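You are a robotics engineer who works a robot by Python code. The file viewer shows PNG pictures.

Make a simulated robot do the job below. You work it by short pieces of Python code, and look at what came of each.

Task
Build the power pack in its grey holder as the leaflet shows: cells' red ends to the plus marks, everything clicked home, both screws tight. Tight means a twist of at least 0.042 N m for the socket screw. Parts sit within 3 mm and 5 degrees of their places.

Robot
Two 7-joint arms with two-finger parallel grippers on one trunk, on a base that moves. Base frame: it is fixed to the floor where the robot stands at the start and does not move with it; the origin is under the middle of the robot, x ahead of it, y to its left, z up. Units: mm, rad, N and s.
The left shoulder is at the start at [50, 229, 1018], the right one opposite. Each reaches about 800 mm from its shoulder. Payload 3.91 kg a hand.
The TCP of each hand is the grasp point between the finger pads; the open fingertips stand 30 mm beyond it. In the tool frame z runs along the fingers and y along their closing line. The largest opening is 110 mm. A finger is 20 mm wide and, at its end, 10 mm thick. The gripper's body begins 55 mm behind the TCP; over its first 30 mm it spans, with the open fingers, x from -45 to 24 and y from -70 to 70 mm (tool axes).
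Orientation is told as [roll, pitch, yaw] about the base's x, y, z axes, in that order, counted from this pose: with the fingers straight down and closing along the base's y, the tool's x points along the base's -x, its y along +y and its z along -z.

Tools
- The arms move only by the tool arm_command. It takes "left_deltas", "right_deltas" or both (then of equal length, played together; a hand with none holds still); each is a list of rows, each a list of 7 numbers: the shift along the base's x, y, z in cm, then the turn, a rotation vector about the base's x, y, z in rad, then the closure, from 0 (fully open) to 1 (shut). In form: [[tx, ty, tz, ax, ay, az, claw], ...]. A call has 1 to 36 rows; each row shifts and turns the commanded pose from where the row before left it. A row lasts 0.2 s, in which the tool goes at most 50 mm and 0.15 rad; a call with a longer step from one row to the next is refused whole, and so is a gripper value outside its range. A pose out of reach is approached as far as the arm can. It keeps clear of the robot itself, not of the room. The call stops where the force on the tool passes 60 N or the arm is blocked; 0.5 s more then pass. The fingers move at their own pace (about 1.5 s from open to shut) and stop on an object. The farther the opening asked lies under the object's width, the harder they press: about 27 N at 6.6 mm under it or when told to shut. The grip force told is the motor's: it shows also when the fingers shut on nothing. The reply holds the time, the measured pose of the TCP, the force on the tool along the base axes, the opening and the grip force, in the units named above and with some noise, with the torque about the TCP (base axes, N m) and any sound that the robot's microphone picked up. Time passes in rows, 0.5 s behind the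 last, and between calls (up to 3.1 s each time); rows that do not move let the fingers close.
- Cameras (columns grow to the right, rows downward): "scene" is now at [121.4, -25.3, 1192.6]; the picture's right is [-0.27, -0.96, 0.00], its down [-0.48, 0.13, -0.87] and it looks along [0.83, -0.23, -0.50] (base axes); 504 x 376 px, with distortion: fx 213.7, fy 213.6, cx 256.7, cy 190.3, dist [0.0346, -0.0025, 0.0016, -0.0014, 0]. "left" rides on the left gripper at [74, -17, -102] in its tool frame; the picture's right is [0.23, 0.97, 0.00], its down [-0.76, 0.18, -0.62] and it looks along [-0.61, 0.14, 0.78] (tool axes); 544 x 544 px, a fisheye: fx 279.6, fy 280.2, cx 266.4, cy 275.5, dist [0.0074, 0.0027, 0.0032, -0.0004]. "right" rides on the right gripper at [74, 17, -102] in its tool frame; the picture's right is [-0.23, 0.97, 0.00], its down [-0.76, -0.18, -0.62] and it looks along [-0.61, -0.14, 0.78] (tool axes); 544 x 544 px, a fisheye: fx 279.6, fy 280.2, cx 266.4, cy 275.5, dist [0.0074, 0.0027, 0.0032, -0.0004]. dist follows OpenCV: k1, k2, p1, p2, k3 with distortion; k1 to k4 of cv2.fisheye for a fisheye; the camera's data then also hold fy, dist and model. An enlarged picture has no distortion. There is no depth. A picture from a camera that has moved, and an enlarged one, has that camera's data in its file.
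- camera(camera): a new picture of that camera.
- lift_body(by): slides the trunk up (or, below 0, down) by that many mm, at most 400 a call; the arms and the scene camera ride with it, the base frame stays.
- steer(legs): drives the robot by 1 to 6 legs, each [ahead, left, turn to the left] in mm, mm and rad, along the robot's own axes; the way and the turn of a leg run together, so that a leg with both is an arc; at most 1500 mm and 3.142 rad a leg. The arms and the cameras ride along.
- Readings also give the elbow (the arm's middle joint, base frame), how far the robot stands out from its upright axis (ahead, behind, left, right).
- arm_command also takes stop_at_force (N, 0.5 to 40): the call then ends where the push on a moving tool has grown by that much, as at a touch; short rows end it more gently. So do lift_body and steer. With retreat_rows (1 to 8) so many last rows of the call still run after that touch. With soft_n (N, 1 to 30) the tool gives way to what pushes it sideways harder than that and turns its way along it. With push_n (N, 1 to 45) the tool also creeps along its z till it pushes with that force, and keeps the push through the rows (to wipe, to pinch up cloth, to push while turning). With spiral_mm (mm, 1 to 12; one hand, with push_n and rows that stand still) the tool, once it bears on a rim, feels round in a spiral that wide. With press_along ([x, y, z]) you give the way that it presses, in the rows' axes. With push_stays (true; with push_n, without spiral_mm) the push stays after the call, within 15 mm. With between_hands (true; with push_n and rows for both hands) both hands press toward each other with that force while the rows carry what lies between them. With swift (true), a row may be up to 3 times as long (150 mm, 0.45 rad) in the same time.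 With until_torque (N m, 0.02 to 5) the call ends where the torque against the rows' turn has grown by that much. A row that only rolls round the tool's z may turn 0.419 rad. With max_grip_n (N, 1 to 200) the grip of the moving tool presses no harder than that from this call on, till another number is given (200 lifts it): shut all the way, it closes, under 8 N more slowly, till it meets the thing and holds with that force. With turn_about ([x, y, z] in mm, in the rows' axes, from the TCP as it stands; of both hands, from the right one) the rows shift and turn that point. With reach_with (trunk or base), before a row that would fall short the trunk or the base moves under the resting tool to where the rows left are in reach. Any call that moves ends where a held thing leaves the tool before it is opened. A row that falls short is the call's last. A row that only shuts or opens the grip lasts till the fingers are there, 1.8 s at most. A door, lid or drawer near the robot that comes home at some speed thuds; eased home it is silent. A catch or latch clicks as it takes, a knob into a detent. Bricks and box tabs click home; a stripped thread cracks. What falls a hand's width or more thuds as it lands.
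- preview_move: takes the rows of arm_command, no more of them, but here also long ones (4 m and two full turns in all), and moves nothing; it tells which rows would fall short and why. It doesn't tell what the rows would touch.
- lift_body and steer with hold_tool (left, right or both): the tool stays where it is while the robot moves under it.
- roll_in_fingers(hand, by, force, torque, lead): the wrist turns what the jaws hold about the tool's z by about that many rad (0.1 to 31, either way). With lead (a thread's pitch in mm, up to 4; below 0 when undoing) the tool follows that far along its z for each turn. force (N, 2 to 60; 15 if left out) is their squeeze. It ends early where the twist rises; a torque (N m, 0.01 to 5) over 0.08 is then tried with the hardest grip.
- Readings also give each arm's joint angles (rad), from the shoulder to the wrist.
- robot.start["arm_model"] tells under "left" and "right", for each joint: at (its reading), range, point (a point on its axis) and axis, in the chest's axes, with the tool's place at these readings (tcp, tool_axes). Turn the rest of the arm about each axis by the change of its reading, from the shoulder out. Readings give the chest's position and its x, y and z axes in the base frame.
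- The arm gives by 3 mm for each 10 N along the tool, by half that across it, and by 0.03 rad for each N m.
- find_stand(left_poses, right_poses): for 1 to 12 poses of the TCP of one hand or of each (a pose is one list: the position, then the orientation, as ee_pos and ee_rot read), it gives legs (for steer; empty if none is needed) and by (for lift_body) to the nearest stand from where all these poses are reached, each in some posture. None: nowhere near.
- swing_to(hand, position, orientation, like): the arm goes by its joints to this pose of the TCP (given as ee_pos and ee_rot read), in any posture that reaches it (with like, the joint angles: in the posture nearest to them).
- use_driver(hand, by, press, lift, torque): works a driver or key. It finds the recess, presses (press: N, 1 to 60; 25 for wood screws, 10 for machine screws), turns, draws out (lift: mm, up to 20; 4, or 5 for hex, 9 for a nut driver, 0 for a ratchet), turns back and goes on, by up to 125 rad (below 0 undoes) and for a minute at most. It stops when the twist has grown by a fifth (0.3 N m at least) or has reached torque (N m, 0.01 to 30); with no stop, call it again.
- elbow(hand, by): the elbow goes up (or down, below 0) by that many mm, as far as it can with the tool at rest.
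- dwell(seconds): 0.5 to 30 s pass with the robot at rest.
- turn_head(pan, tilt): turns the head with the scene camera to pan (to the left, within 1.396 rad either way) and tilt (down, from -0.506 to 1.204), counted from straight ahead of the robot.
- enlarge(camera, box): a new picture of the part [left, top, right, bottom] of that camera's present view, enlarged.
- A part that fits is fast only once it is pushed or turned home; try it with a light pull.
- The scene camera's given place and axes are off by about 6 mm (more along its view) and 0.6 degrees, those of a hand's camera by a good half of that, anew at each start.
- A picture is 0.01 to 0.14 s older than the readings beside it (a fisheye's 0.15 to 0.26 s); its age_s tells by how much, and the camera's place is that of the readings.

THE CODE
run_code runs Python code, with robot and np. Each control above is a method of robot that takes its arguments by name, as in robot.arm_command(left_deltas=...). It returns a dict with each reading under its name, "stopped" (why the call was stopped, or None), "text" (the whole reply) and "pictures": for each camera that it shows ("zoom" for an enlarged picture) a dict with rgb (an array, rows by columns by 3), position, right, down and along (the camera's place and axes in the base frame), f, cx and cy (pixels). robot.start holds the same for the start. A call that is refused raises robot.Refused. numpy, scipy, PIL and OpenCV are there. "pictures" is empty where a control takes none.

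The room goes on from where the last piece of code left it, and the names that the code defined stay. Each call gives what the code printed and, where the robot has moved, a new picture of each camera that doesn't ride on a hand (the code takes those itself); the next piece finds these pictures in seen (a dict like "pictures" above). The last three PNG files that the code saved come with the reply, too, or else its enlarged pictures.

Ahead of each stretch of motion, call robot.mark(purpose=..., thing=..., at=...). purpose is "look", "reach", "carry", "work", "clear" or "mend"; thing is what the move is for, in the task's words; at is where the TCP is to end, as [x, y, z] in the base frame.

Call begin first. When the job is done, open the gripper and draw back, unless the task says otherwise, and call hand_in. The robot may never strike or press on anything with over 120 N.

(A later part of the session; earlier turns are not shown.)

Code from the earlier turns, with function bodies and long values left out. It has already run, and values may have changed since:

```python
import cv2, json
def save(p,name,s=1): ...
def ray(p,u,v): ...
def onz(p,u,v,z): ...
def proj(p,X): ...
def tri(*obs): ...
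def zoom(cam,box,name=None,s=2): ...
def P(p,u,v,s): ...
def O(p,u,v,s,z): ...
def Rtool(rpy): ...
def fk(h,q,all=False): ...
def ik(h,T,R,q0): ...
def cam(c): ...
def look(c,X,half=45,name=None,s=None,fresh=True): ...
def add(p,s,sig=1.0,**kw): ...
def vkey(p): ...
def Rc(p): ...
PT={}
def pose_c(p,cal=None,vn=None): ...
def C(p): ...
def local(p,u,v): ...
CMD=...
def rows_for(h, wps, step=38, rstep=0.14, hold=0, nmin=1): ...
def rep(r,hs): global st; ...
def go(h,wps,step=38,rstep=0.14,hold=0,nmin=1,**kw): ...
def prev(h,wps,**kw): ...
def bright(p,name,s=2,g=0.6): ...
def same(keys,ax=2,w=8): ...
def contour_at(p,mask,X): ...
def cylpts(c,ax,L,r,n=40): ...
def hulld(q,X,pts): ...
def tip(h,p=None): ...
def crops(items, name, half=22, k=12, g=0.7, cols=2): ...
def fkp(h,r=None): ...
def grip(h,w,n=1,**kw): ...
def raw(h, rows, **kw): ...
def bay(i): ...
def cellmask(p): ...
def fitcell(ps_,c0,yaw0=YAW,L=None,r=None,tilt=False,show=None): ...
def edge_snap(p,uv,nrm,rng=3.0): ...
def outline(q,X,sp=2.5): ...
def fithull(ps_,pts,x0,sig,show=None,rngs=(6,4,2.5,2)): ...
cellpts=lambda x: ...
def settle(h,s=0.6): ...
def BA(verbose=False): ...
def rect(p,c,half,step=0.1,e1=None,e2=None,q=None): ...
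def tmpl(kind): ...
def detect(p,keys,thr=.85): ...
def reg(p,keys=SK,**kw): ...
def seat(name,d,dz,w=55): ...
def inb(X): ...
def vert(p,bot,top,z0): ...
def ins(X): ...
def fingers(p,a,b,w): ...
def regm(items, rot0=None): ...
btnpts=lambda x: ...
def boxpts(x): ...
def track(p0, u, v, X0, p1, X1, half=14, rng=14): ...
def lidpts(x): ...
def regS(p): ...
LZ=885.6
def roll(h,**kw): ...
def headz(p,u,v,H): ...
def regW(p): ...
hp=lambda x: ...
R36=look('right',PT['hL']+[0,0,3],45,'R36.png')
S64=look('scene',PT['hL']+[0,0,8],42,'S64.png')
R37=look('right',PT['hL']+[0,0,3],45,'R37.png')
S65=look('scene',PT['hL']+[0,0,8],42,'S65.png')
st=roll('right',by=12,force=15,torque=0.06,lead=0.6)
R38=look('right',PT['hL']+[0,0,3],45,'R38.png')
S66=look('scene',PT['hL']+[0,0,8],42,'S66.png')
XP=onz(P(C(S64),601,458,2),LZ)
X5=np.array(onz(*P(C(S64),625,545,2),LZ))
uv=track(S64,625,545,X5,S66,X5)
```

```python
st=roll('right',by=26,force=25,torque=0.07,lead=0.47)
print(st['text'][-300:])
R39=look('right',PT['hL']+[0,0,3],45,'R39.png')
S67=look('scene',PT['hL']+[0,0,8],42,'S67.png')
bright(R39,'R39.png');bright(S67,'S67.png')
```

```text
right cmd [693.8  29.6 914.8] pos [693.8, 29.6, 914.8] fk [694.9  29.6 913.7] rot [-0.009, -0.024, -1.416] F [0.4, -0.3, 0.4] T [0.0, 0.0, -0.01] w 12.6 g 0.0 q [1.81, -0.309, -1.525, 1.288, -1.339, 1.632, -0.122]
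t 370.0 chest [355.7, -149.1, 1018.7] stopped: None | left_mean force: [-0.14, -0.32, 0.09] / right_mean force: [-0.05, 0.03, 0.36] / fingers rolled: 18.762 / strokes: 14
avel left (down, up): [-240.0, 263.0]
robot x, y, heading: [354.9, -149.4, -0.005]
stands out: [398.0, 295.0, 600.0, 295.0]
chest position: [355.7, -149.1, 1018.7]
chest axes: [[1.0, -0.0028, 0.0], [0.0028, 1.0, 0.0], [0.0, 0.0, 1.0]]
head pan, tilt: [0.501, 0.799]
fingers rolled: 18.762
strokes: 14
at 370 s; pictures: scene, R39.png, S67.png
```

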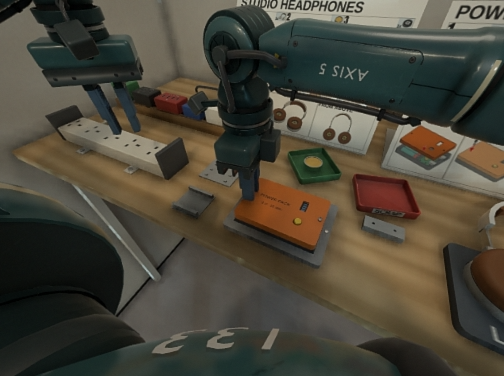

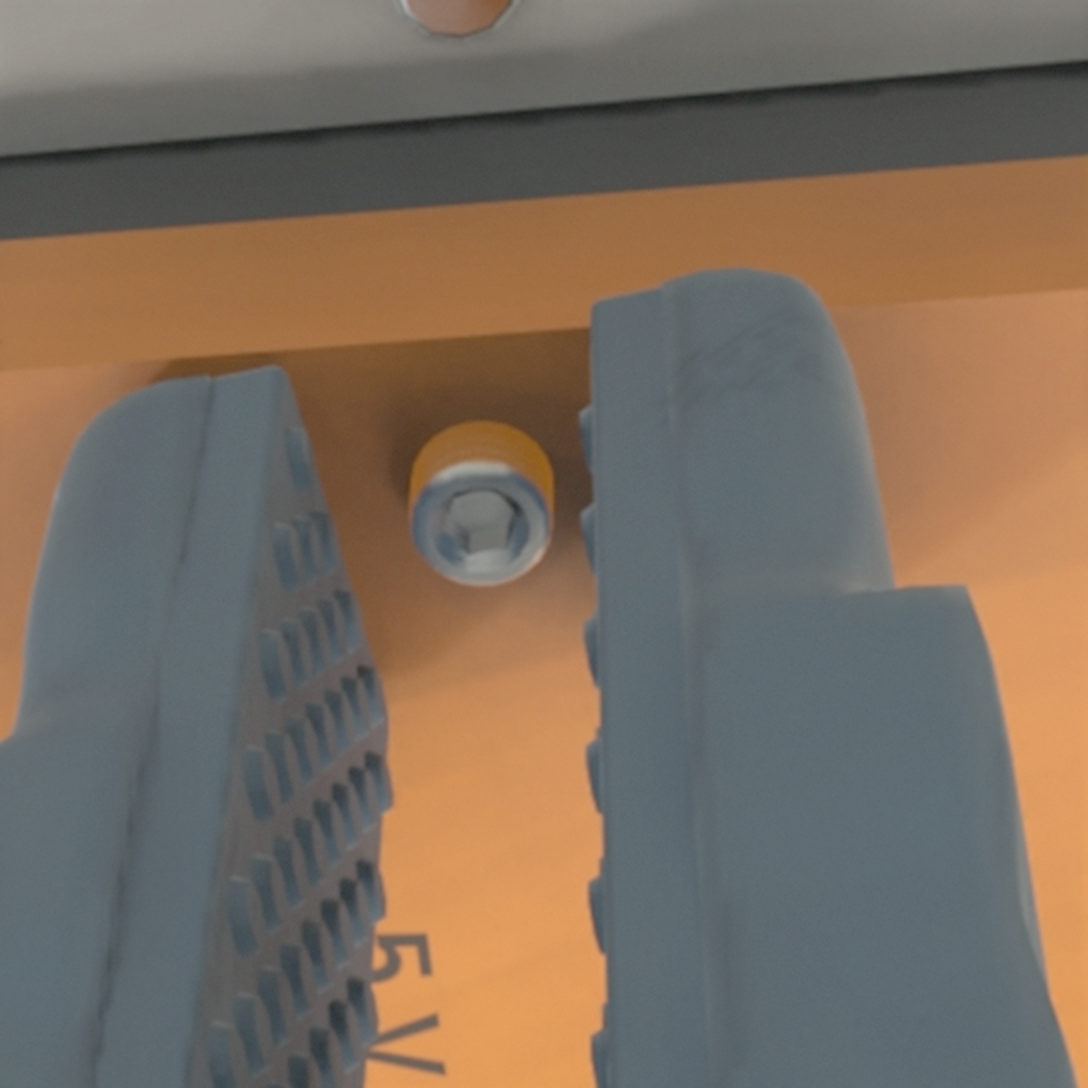

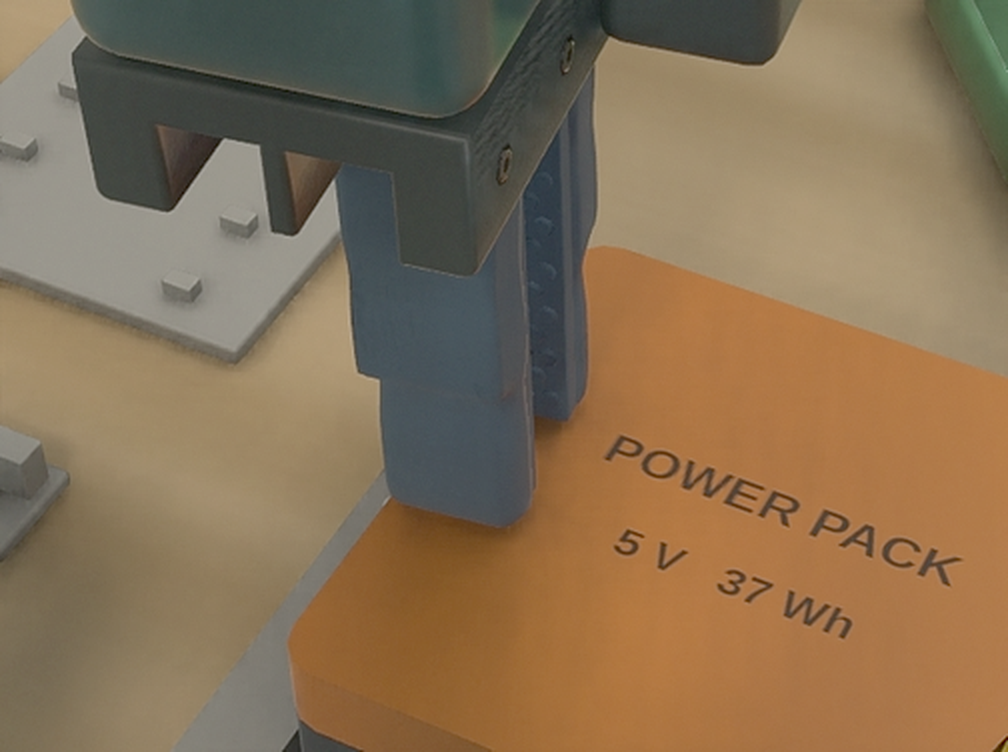

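```python
print(st['text'][:900])
print({k:v for k,v in st.items() if k not in ('text','pictures')}.keys())
regm([(S64,'hL',482,447)])
X5=np.array(onz(*P(C(S64),630,545,2),LZ))
uv=track(S64,630,545,X5,R39,X5,half=8,rng=10);print(uv)
PT['five2']=X5
regm([(R39,'five2',*uv)]);print(headz(R39,482,527,PT['hL']),tip('right',R39)-PT['hL'])
```

```text
time_s: 370.0
left_ee_pos: [661.4, 257.8, 992.5]
left_ee_rot: [0.0, 0.003, 0.797]
left_ft_force: [-0.5, 0.0, 0.0]
left_mean force: [-0.14, -0.32, 0.09]
left_wrist_torque: [0.01, -0.01, -0.01]
left_grip_width: 19.9
left_grasp_force: 0.0
left_joint angles: [2.979, 1.503, -2.445, 2.044, -1.243, 2.007, -1.766]
left_elbow: [426.7, 386.4, 1049.7]
right_ee_pos: [693.8, 29.6, 914.8]
right_ee_rot: [-0.009, -0.024, -1.416]
right_ft_force: [0.4, -0.3, 0.4]
right_mean force: [-0.05, 0.03, 0.36]
right_wrist_torque: [0.0, 0.0, -0.01]
right_grip_width: 12.6
right_grasp_force: 0.0
right_joint angles: [1.81, -0.309, -1.525, 1.288, -1.339, 1.632, -0.122]
right_elbow: [685.9, -264.6, 1091.4]
trunk travel left (down, up): [-240.0, 263.0]
robot x, y, heading: [354.9, -149.4, -0.005]
stands out: [398.0, 295.0, 600.0, 295.0]
chest position: [355.7, -149.1, 1018.7]
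chest axes: [[1.0, -0.0028, 0.0], [0.0028, 1.0
dict_keys(['stopped', 'time_s', 'left_ee_pos', 'left_ee_rot', 'left_ft_force', 'left_mean force', 'left_wrist_torque', 'left_grip_width', 'left_grasp_force', 'left_joint angles', 'left_elbow', 'right_ee_pos', 'right_ee_rot', 'right_ft_force', 'right_mean force', 'right_wrist_torque', 'right_grip_width', 'right_grasp_force', 'right_joint angles', 'right_elbow', 'trunk travel left (down, up)', 'robot x, y, heading', 'stands out', 'chest position', 'chest axes', 'head pan, tilt', 'fingers rolled', 'strokes'])
regm [-0. -0.] [0.3  0.17 0.33] [ 0. -0. -0.]
weak 630 545 0.36810935
(np.float64(517.5663818382374), np.float64(970.5672041778964))
regm [-0.1 -0. ] [-4.36  0.66 -0.26] [ 0.     0.001 -0.001]
(np.float64(2.52), np.float64(143.1)) [-6.328  0.55   2.792]
at 370 s; pictures: none, as the robot has not moved
```

```python
PT['Va']=np.array(onz(*P(C(S64),660,541,2),LZ));PT['Vb']=np.array(onz(*P(C(S64),686,550,2),LZ));PT['5a']=np.array(onz(*P(C(S64),628,530,2),LZ))
regm([(R39,'Va',437,1018),(R39,'Vb',445,1068),(R39,'5a',427,935)]);print(headz(R39,482,527,PT['hL']),tip('right',R39)-PT['hL'])
# head in the hand frame: compare with the fingertip plane
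for p,u,v in ((R37,552,598),(R38,509,562),(R39,482,527)):
    t=tip('right',p);print(headz(p,u,v,t)[0]+LZ-t[2], headz(p,u,v,PT['hL'])[0]+LZ-t[2])
```

```text
regm [ 0.3 -7.   2.4  0.7 -3.   2.1] [ 2.22 -0.59 -0.59] [ 0.    -0.001  0.003]
(np.float64(3.78), np.float64(11.2)) [ 0.704 -0.705  2.429]
4.587616050497786 3.987616050497877
3.4211904474445873 3.1411904474446146
0.33086067276826725 1.350860672768249
at 370 s; pictures: none, as the robot has not moved
```

```python
from scipy.spatial.transform import Rotation as Rot
rv=Rot.from_euler('z',-1.416).apply([0.009,0.022,0])
cl=1-12.6/110
st=robot.arm_command(right_deltas=[[0,0.03,-0.055,*(rv/2),cl]]*2,turn_about=[0,0,-25],stop_at_force=4);rep(st,['right'])
R40=look('right',PT['hL']+[0,0,3],45,'R40.png');bright(R40,'R40.png')
if not st['stopped'] and abs(st['right_ft_force'][2])<2.5:
    st=roll('right',by=8,force=25,torque=0.07,lead=0.3)
    print(st['text'][-300:])
    R41=look('right',PT['hL']+[0,0,3],45,'R41.png');bright(R41,'R41.png')
    S68=look('scene',PT['hL']+[0,0,8],42,'S68.png');bright(S68,'S68.png')
```

```text
right cmd [693.8  29.6 914.8] pos [693.7, 30.5, 914.0] fk [694.2  30.3 913.5] rot [-0.001, 0.002, -1.415] F [0.6, -0.6, 0.4] T [0.0, 0.0, -0.02] w 12.6 g 0.1 q [1.805, -0.293, -1.52, 1.314, -1.347, 1.607, -0.112]
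t 370.7 chest [355.8, -149.2, 1018.7] stopped: None | right joints allow a turn about the tool's z of: [3.142, -2.793]
right cmd [693.5  30.5 914. ] pos [693.5, 30.5, 914.0] fk [694.9  29.3 912. ] rot [-0.002, 0.007, -0.878] F [0.7, -0.5, -0.6] T [0.04, 0.03, 0.0] w 12.2 g 0.0 q [1.775, -0.293, -1.496, 1.314, -1.381, 1.634, -0.646]
t 386.8 chest [355.7, -149.1, 1018.7] stopped: the twist at the wrist rose to the torque asked for | left_mean force: [0.03, 0.15, 0.0] / right_mean force: [-0.37, -0.44, -0.08] / fingers rolled: 3.526 / strokes: 4 / stopped: the twist at the wrist rose to the torque asked for
[354.9, -149.4, -0.005]
stands out: [398.0, 295.0, 600.0, 295.0]
chest position: [355.7, -149.1, 1018.7]
chest axes: [[1.0, -0.0028, 0.0], [0.0028, 1.0, 0.0], [0.0, 0.0, 1.0]]
head pan, tilt: [0.501, 0.799]
fingers rolled: 3.526
strokes: 4
stopped: the twist at the wrist rose to the torque asked for
at 387 s; pictures: scene, R40.png, R41.png, S68.png
```

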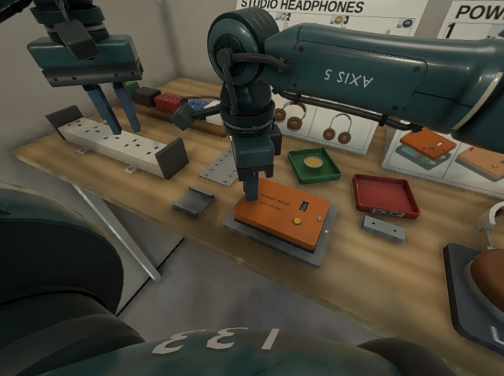

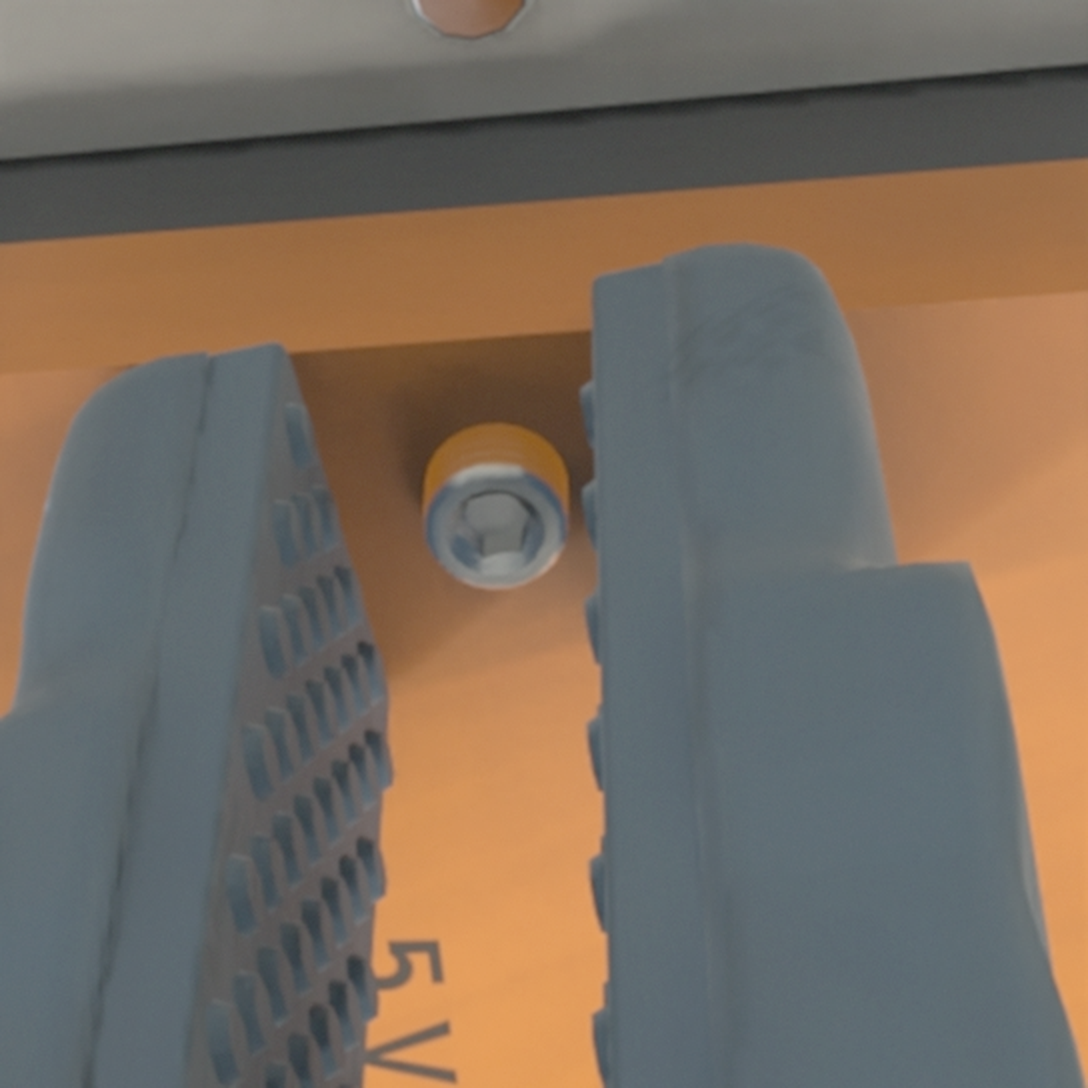

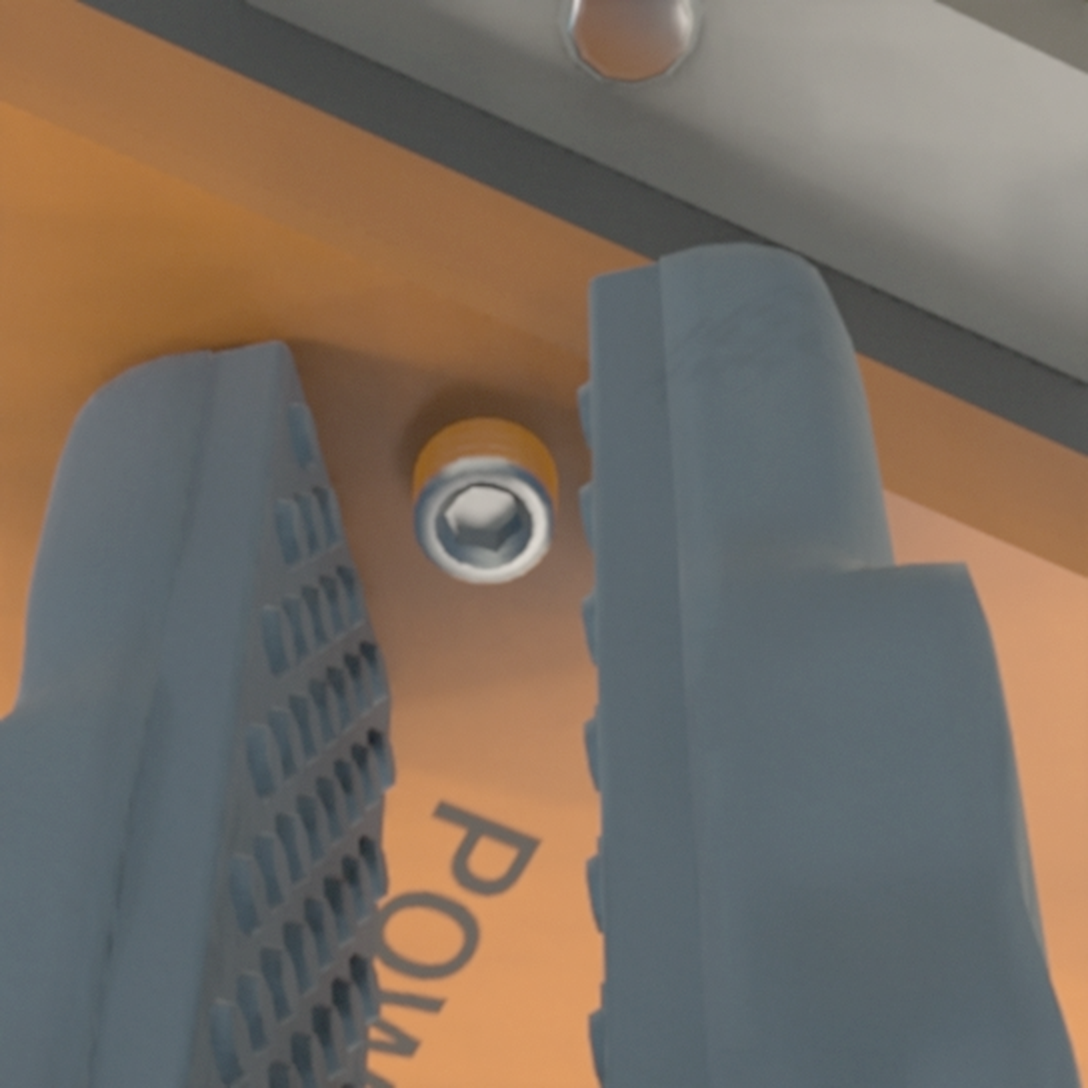

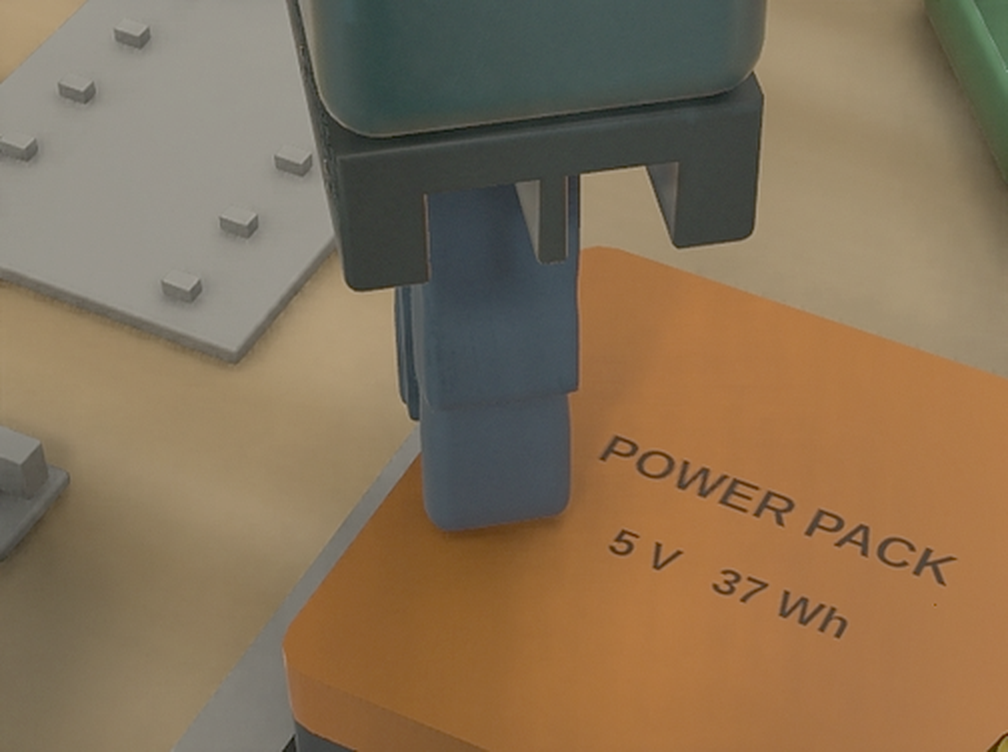

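```python
PT['Pbl']=np.array(onz(*P(C(R36),851,375,2),LZ))
regm([(R41,'Ptl',541,840),(R41,'Pbl',441,800)]);print(headz(R41,484,523,PT['hL']),tip('right',R41)-PT['hL'])
print(CMD['right'])
p0=CMD['right']['p'].copy();y0=CMD['right']['rpy'][2]
wps=[(p0+[0,0,18],y0,20),(p0+[-3,-40,58],y0,50),(np.array([680,-250,990.]),y0,90)]
print(prev('right',wps))
```

```text
regm [ 0.1  0.6 -0.1 -0.6] [0.9  1.08 0.35] [ 0.    -0.001 -0.   ]
(np.float64(2.96), np.float64(16.0)) [-1.078  0.882  2.911]
{'p': array([693.5,  30.5, 914. ]), 'rpy': array([ 0.   ,  0.   , -0.878]), 'w': 12.2}
10 every row is in reach
None
at 387 s; pictures: scene
```

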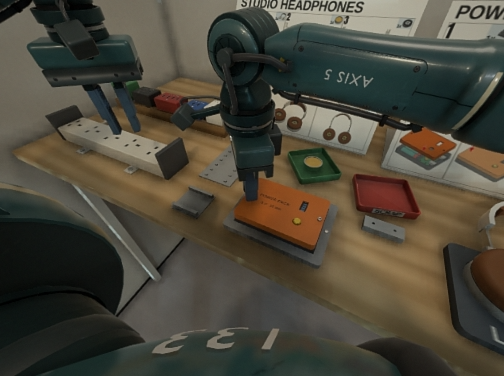

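```python
wps=[(p0+[0,0,18],y0,20),(p0+[-3,-40,60],y0,50),(np.array([670,-240,1000.]),y0,90)]
rows,k=rows_for('right',wps,38,0.14,0,1)
pv=robot.preview_move(right_deltas=rows);print(pv['text'][:200])
if 'every row is in reach' in pv['text']:
    robot.mark(purpose='clear',thing='power pack',at=[670,-240,1000])
    st=go('right',wps)
    S69=look('scene',np.array([695,-32,880.]),62,'S69.png');bright(S69,'S69.png')
    S70=look('scene',PT['hL']+[0,0,2],14,'S70.png');bright(S70,'S70.png')
    S71=look('scene',np.array([696.7,-95.3,LZ+2]),14,'S71.png');bright(S71,'S71.png')
```

```text
every row is in reach
right cmd [ 670. -240. 1000.] pos [672.4, -239.7, 1000.5] fk [ 672.7 -240.9  998.3] rot [-0.005, 0.003, -0.876] F [-0.1, -0.4, 0.9] T [0.0, 0.02, 0.04] w 88.7 g 0.0 q [1.92, 0.578, -1.337, 2.068, -1.094, 1.787, -0.688]
t 389.3 chest [355.8, -149.1, 1018.2] stopped: None | right joints allow a turn about the tool's z of: [4.363, -2.269]
at 389 s; pictures: scene, S69.png, S70.png, S71.png
```

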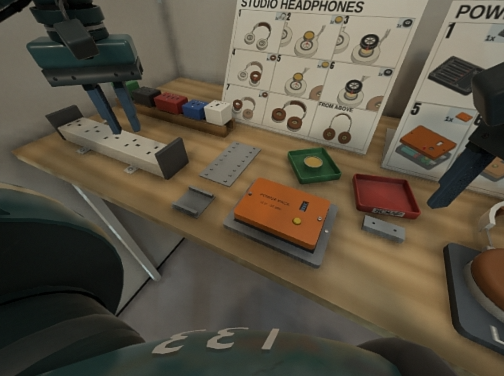

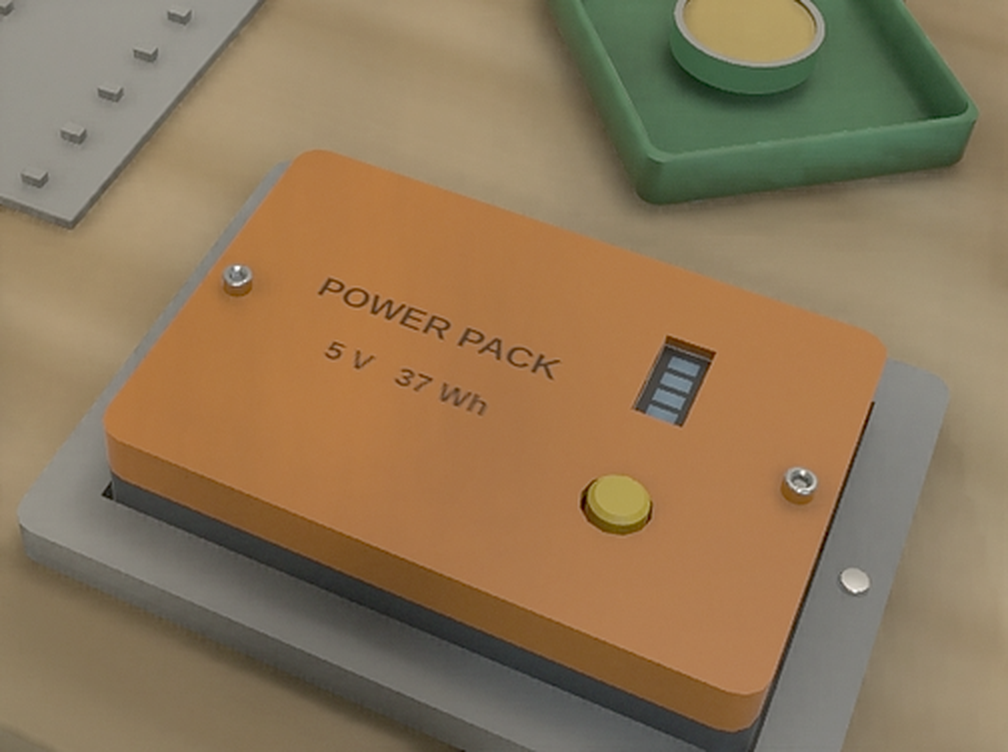

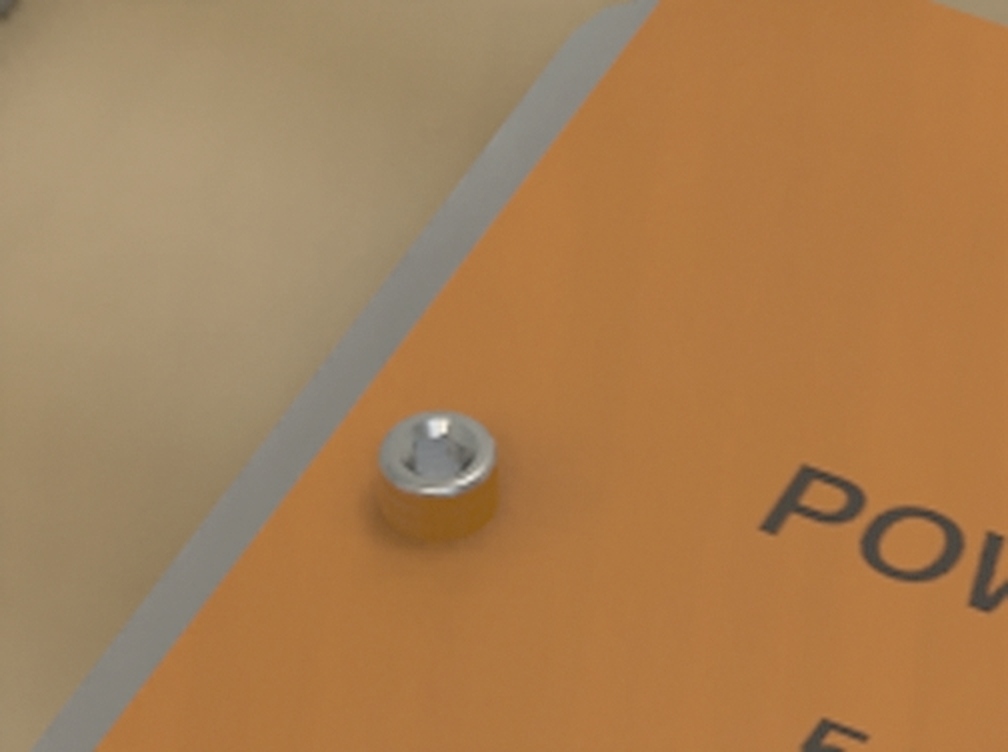

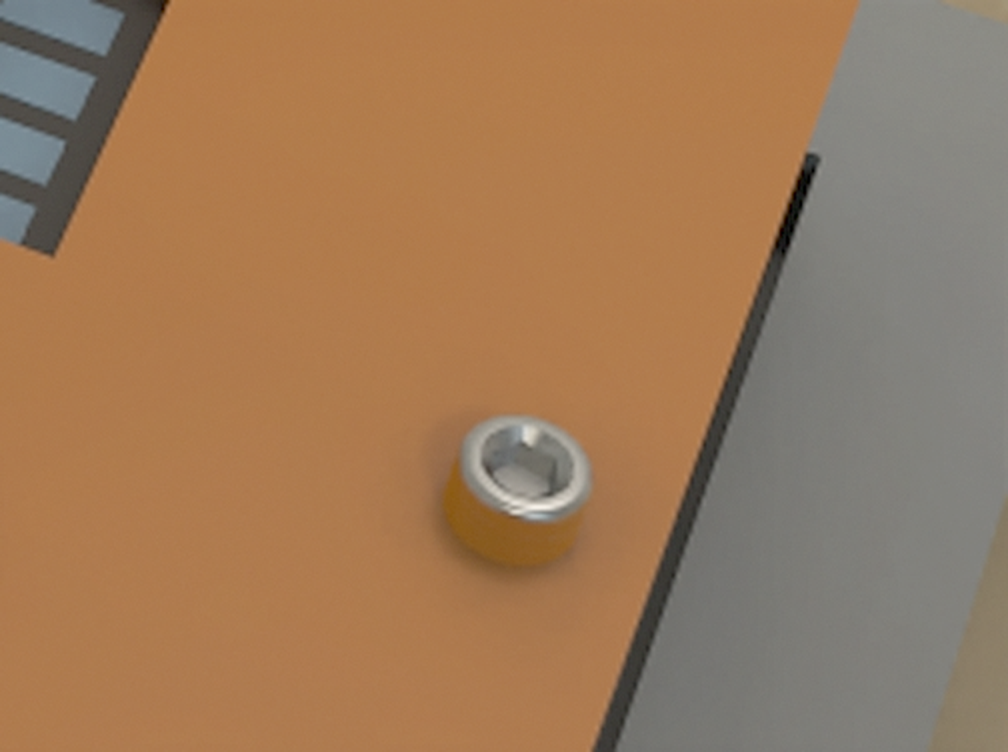

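```python
regm([(S64,'hL',482,447)])
XP=np.array(onz(*P(C(S64),622,450,2),LZ));PT['Pm']=XP
uv=track(S64,622,450,XP,S70,XP,half=10,rng=8);regm([(S70,'Pm',*uv)]);print(headz(S70,438,452,PT['hL']))
import glob,os
print([f for f in sorted(glob.glob('*.png'),key=os.path.getmtime)][:25])
pr=cam('right');bright(pr,'fin_right.png')
```

```text
regm [-0. -0.] [0.3  0.17 0.33] [ 0. -0. -0.]
regm [ 0. -0.] [0.55 0.1  0.51] [ 0.    -0.001 -0.   ]
(np.float64(3.98), np.float64(1.2))
['c.png', 'a.png', 'b.png', 'R36.png', 'S64.png', 'R37.png', 'S65.png', 'R38.png', 'S66.png', 'R39.png', 'S67.png', 'R40.png', 'R41.png', 'S68.png', 'S69.png', 'S70.png', 'S71.png']
at 389 s; pictures: fin_right.png
```

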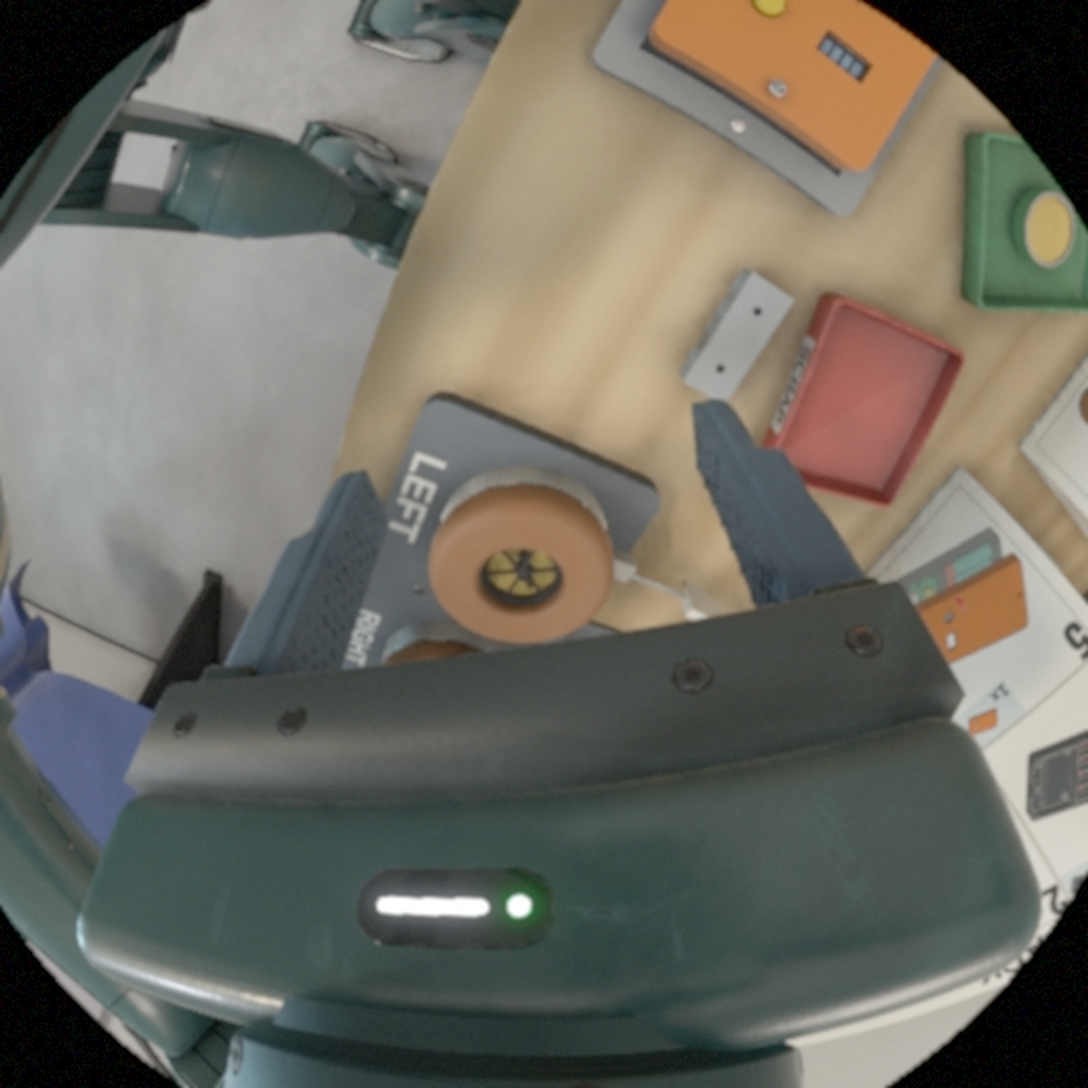

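```python
names=[k for k,v in list(globals().items()) if isinstance(v,dict) and 'rgb' in v]
print(names[:40])
from PIL import Image
ims=[cv2.resize(globals()[k]['rgb'],(504,376)) for k in names[:11]]
ims=[cv2.resize(robot.start['pictures']['scene']['rgb'],(504,376))]+ims
Image.fromarray(np.vstack([np.hstack(ims[i*3:i*3+3]) for i in range(4)]).astype(np.uint8)).save('sheet.png')
```

```text
['z1', 'z2', 'z3', 'pl', 'pr', 'ps', 'p', 'L1', 'L2', 'S1', 'S2', 'S3', 'S4', 'ps2', 'pl2', 'pr2', 'L3', 'R1', 'S5', 'S6', 'R2', 'S7', 'S8', 'L4', 'L5', 'R3', 'S9', 'S10', 'L6', 'L7', 'S11', 'L8', 'S12', 'Lf', 'L9', 'S13', 'L10', 'S14', 'L11', 'S15']
at 389 s; pictures: sheet.png
```

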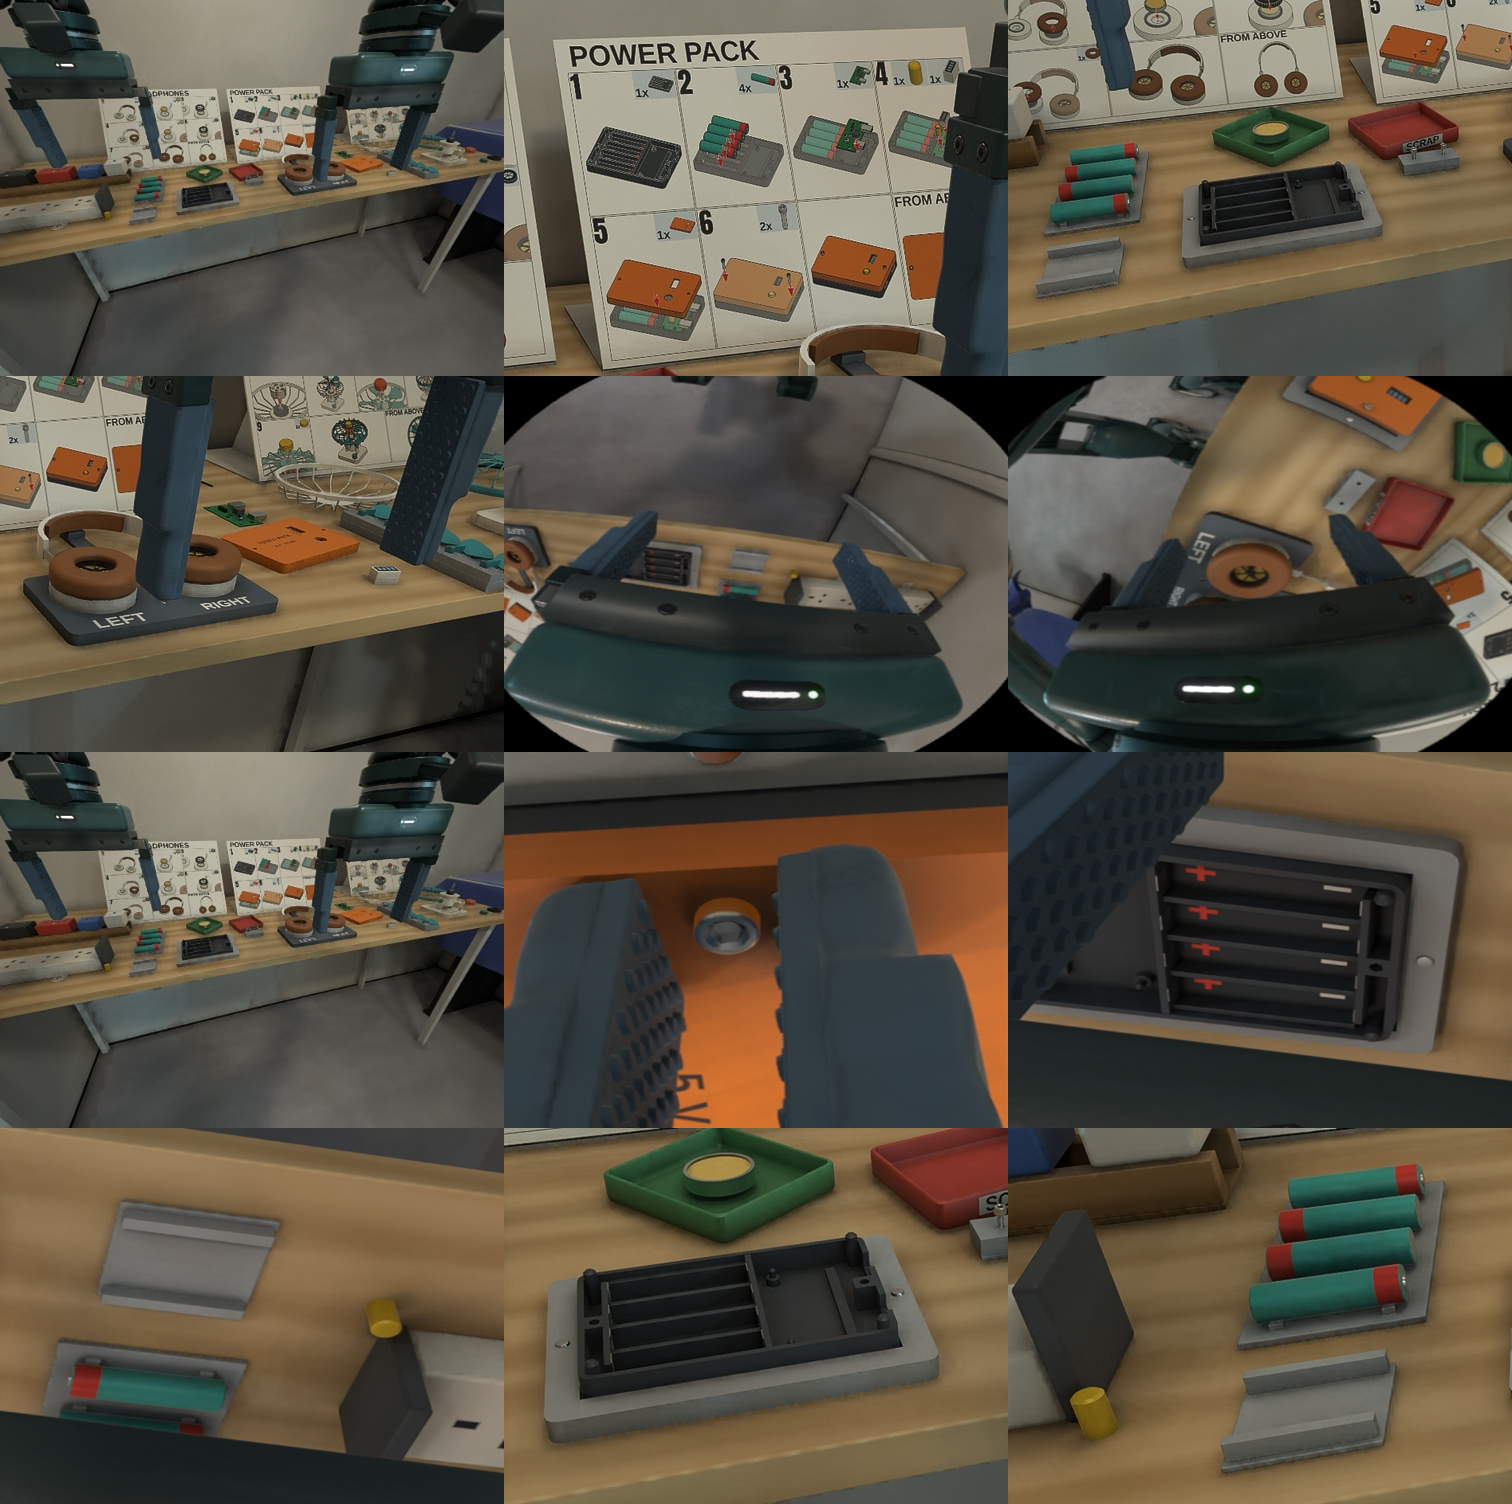

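Request:
hand_in()

```text
Handed in.
```

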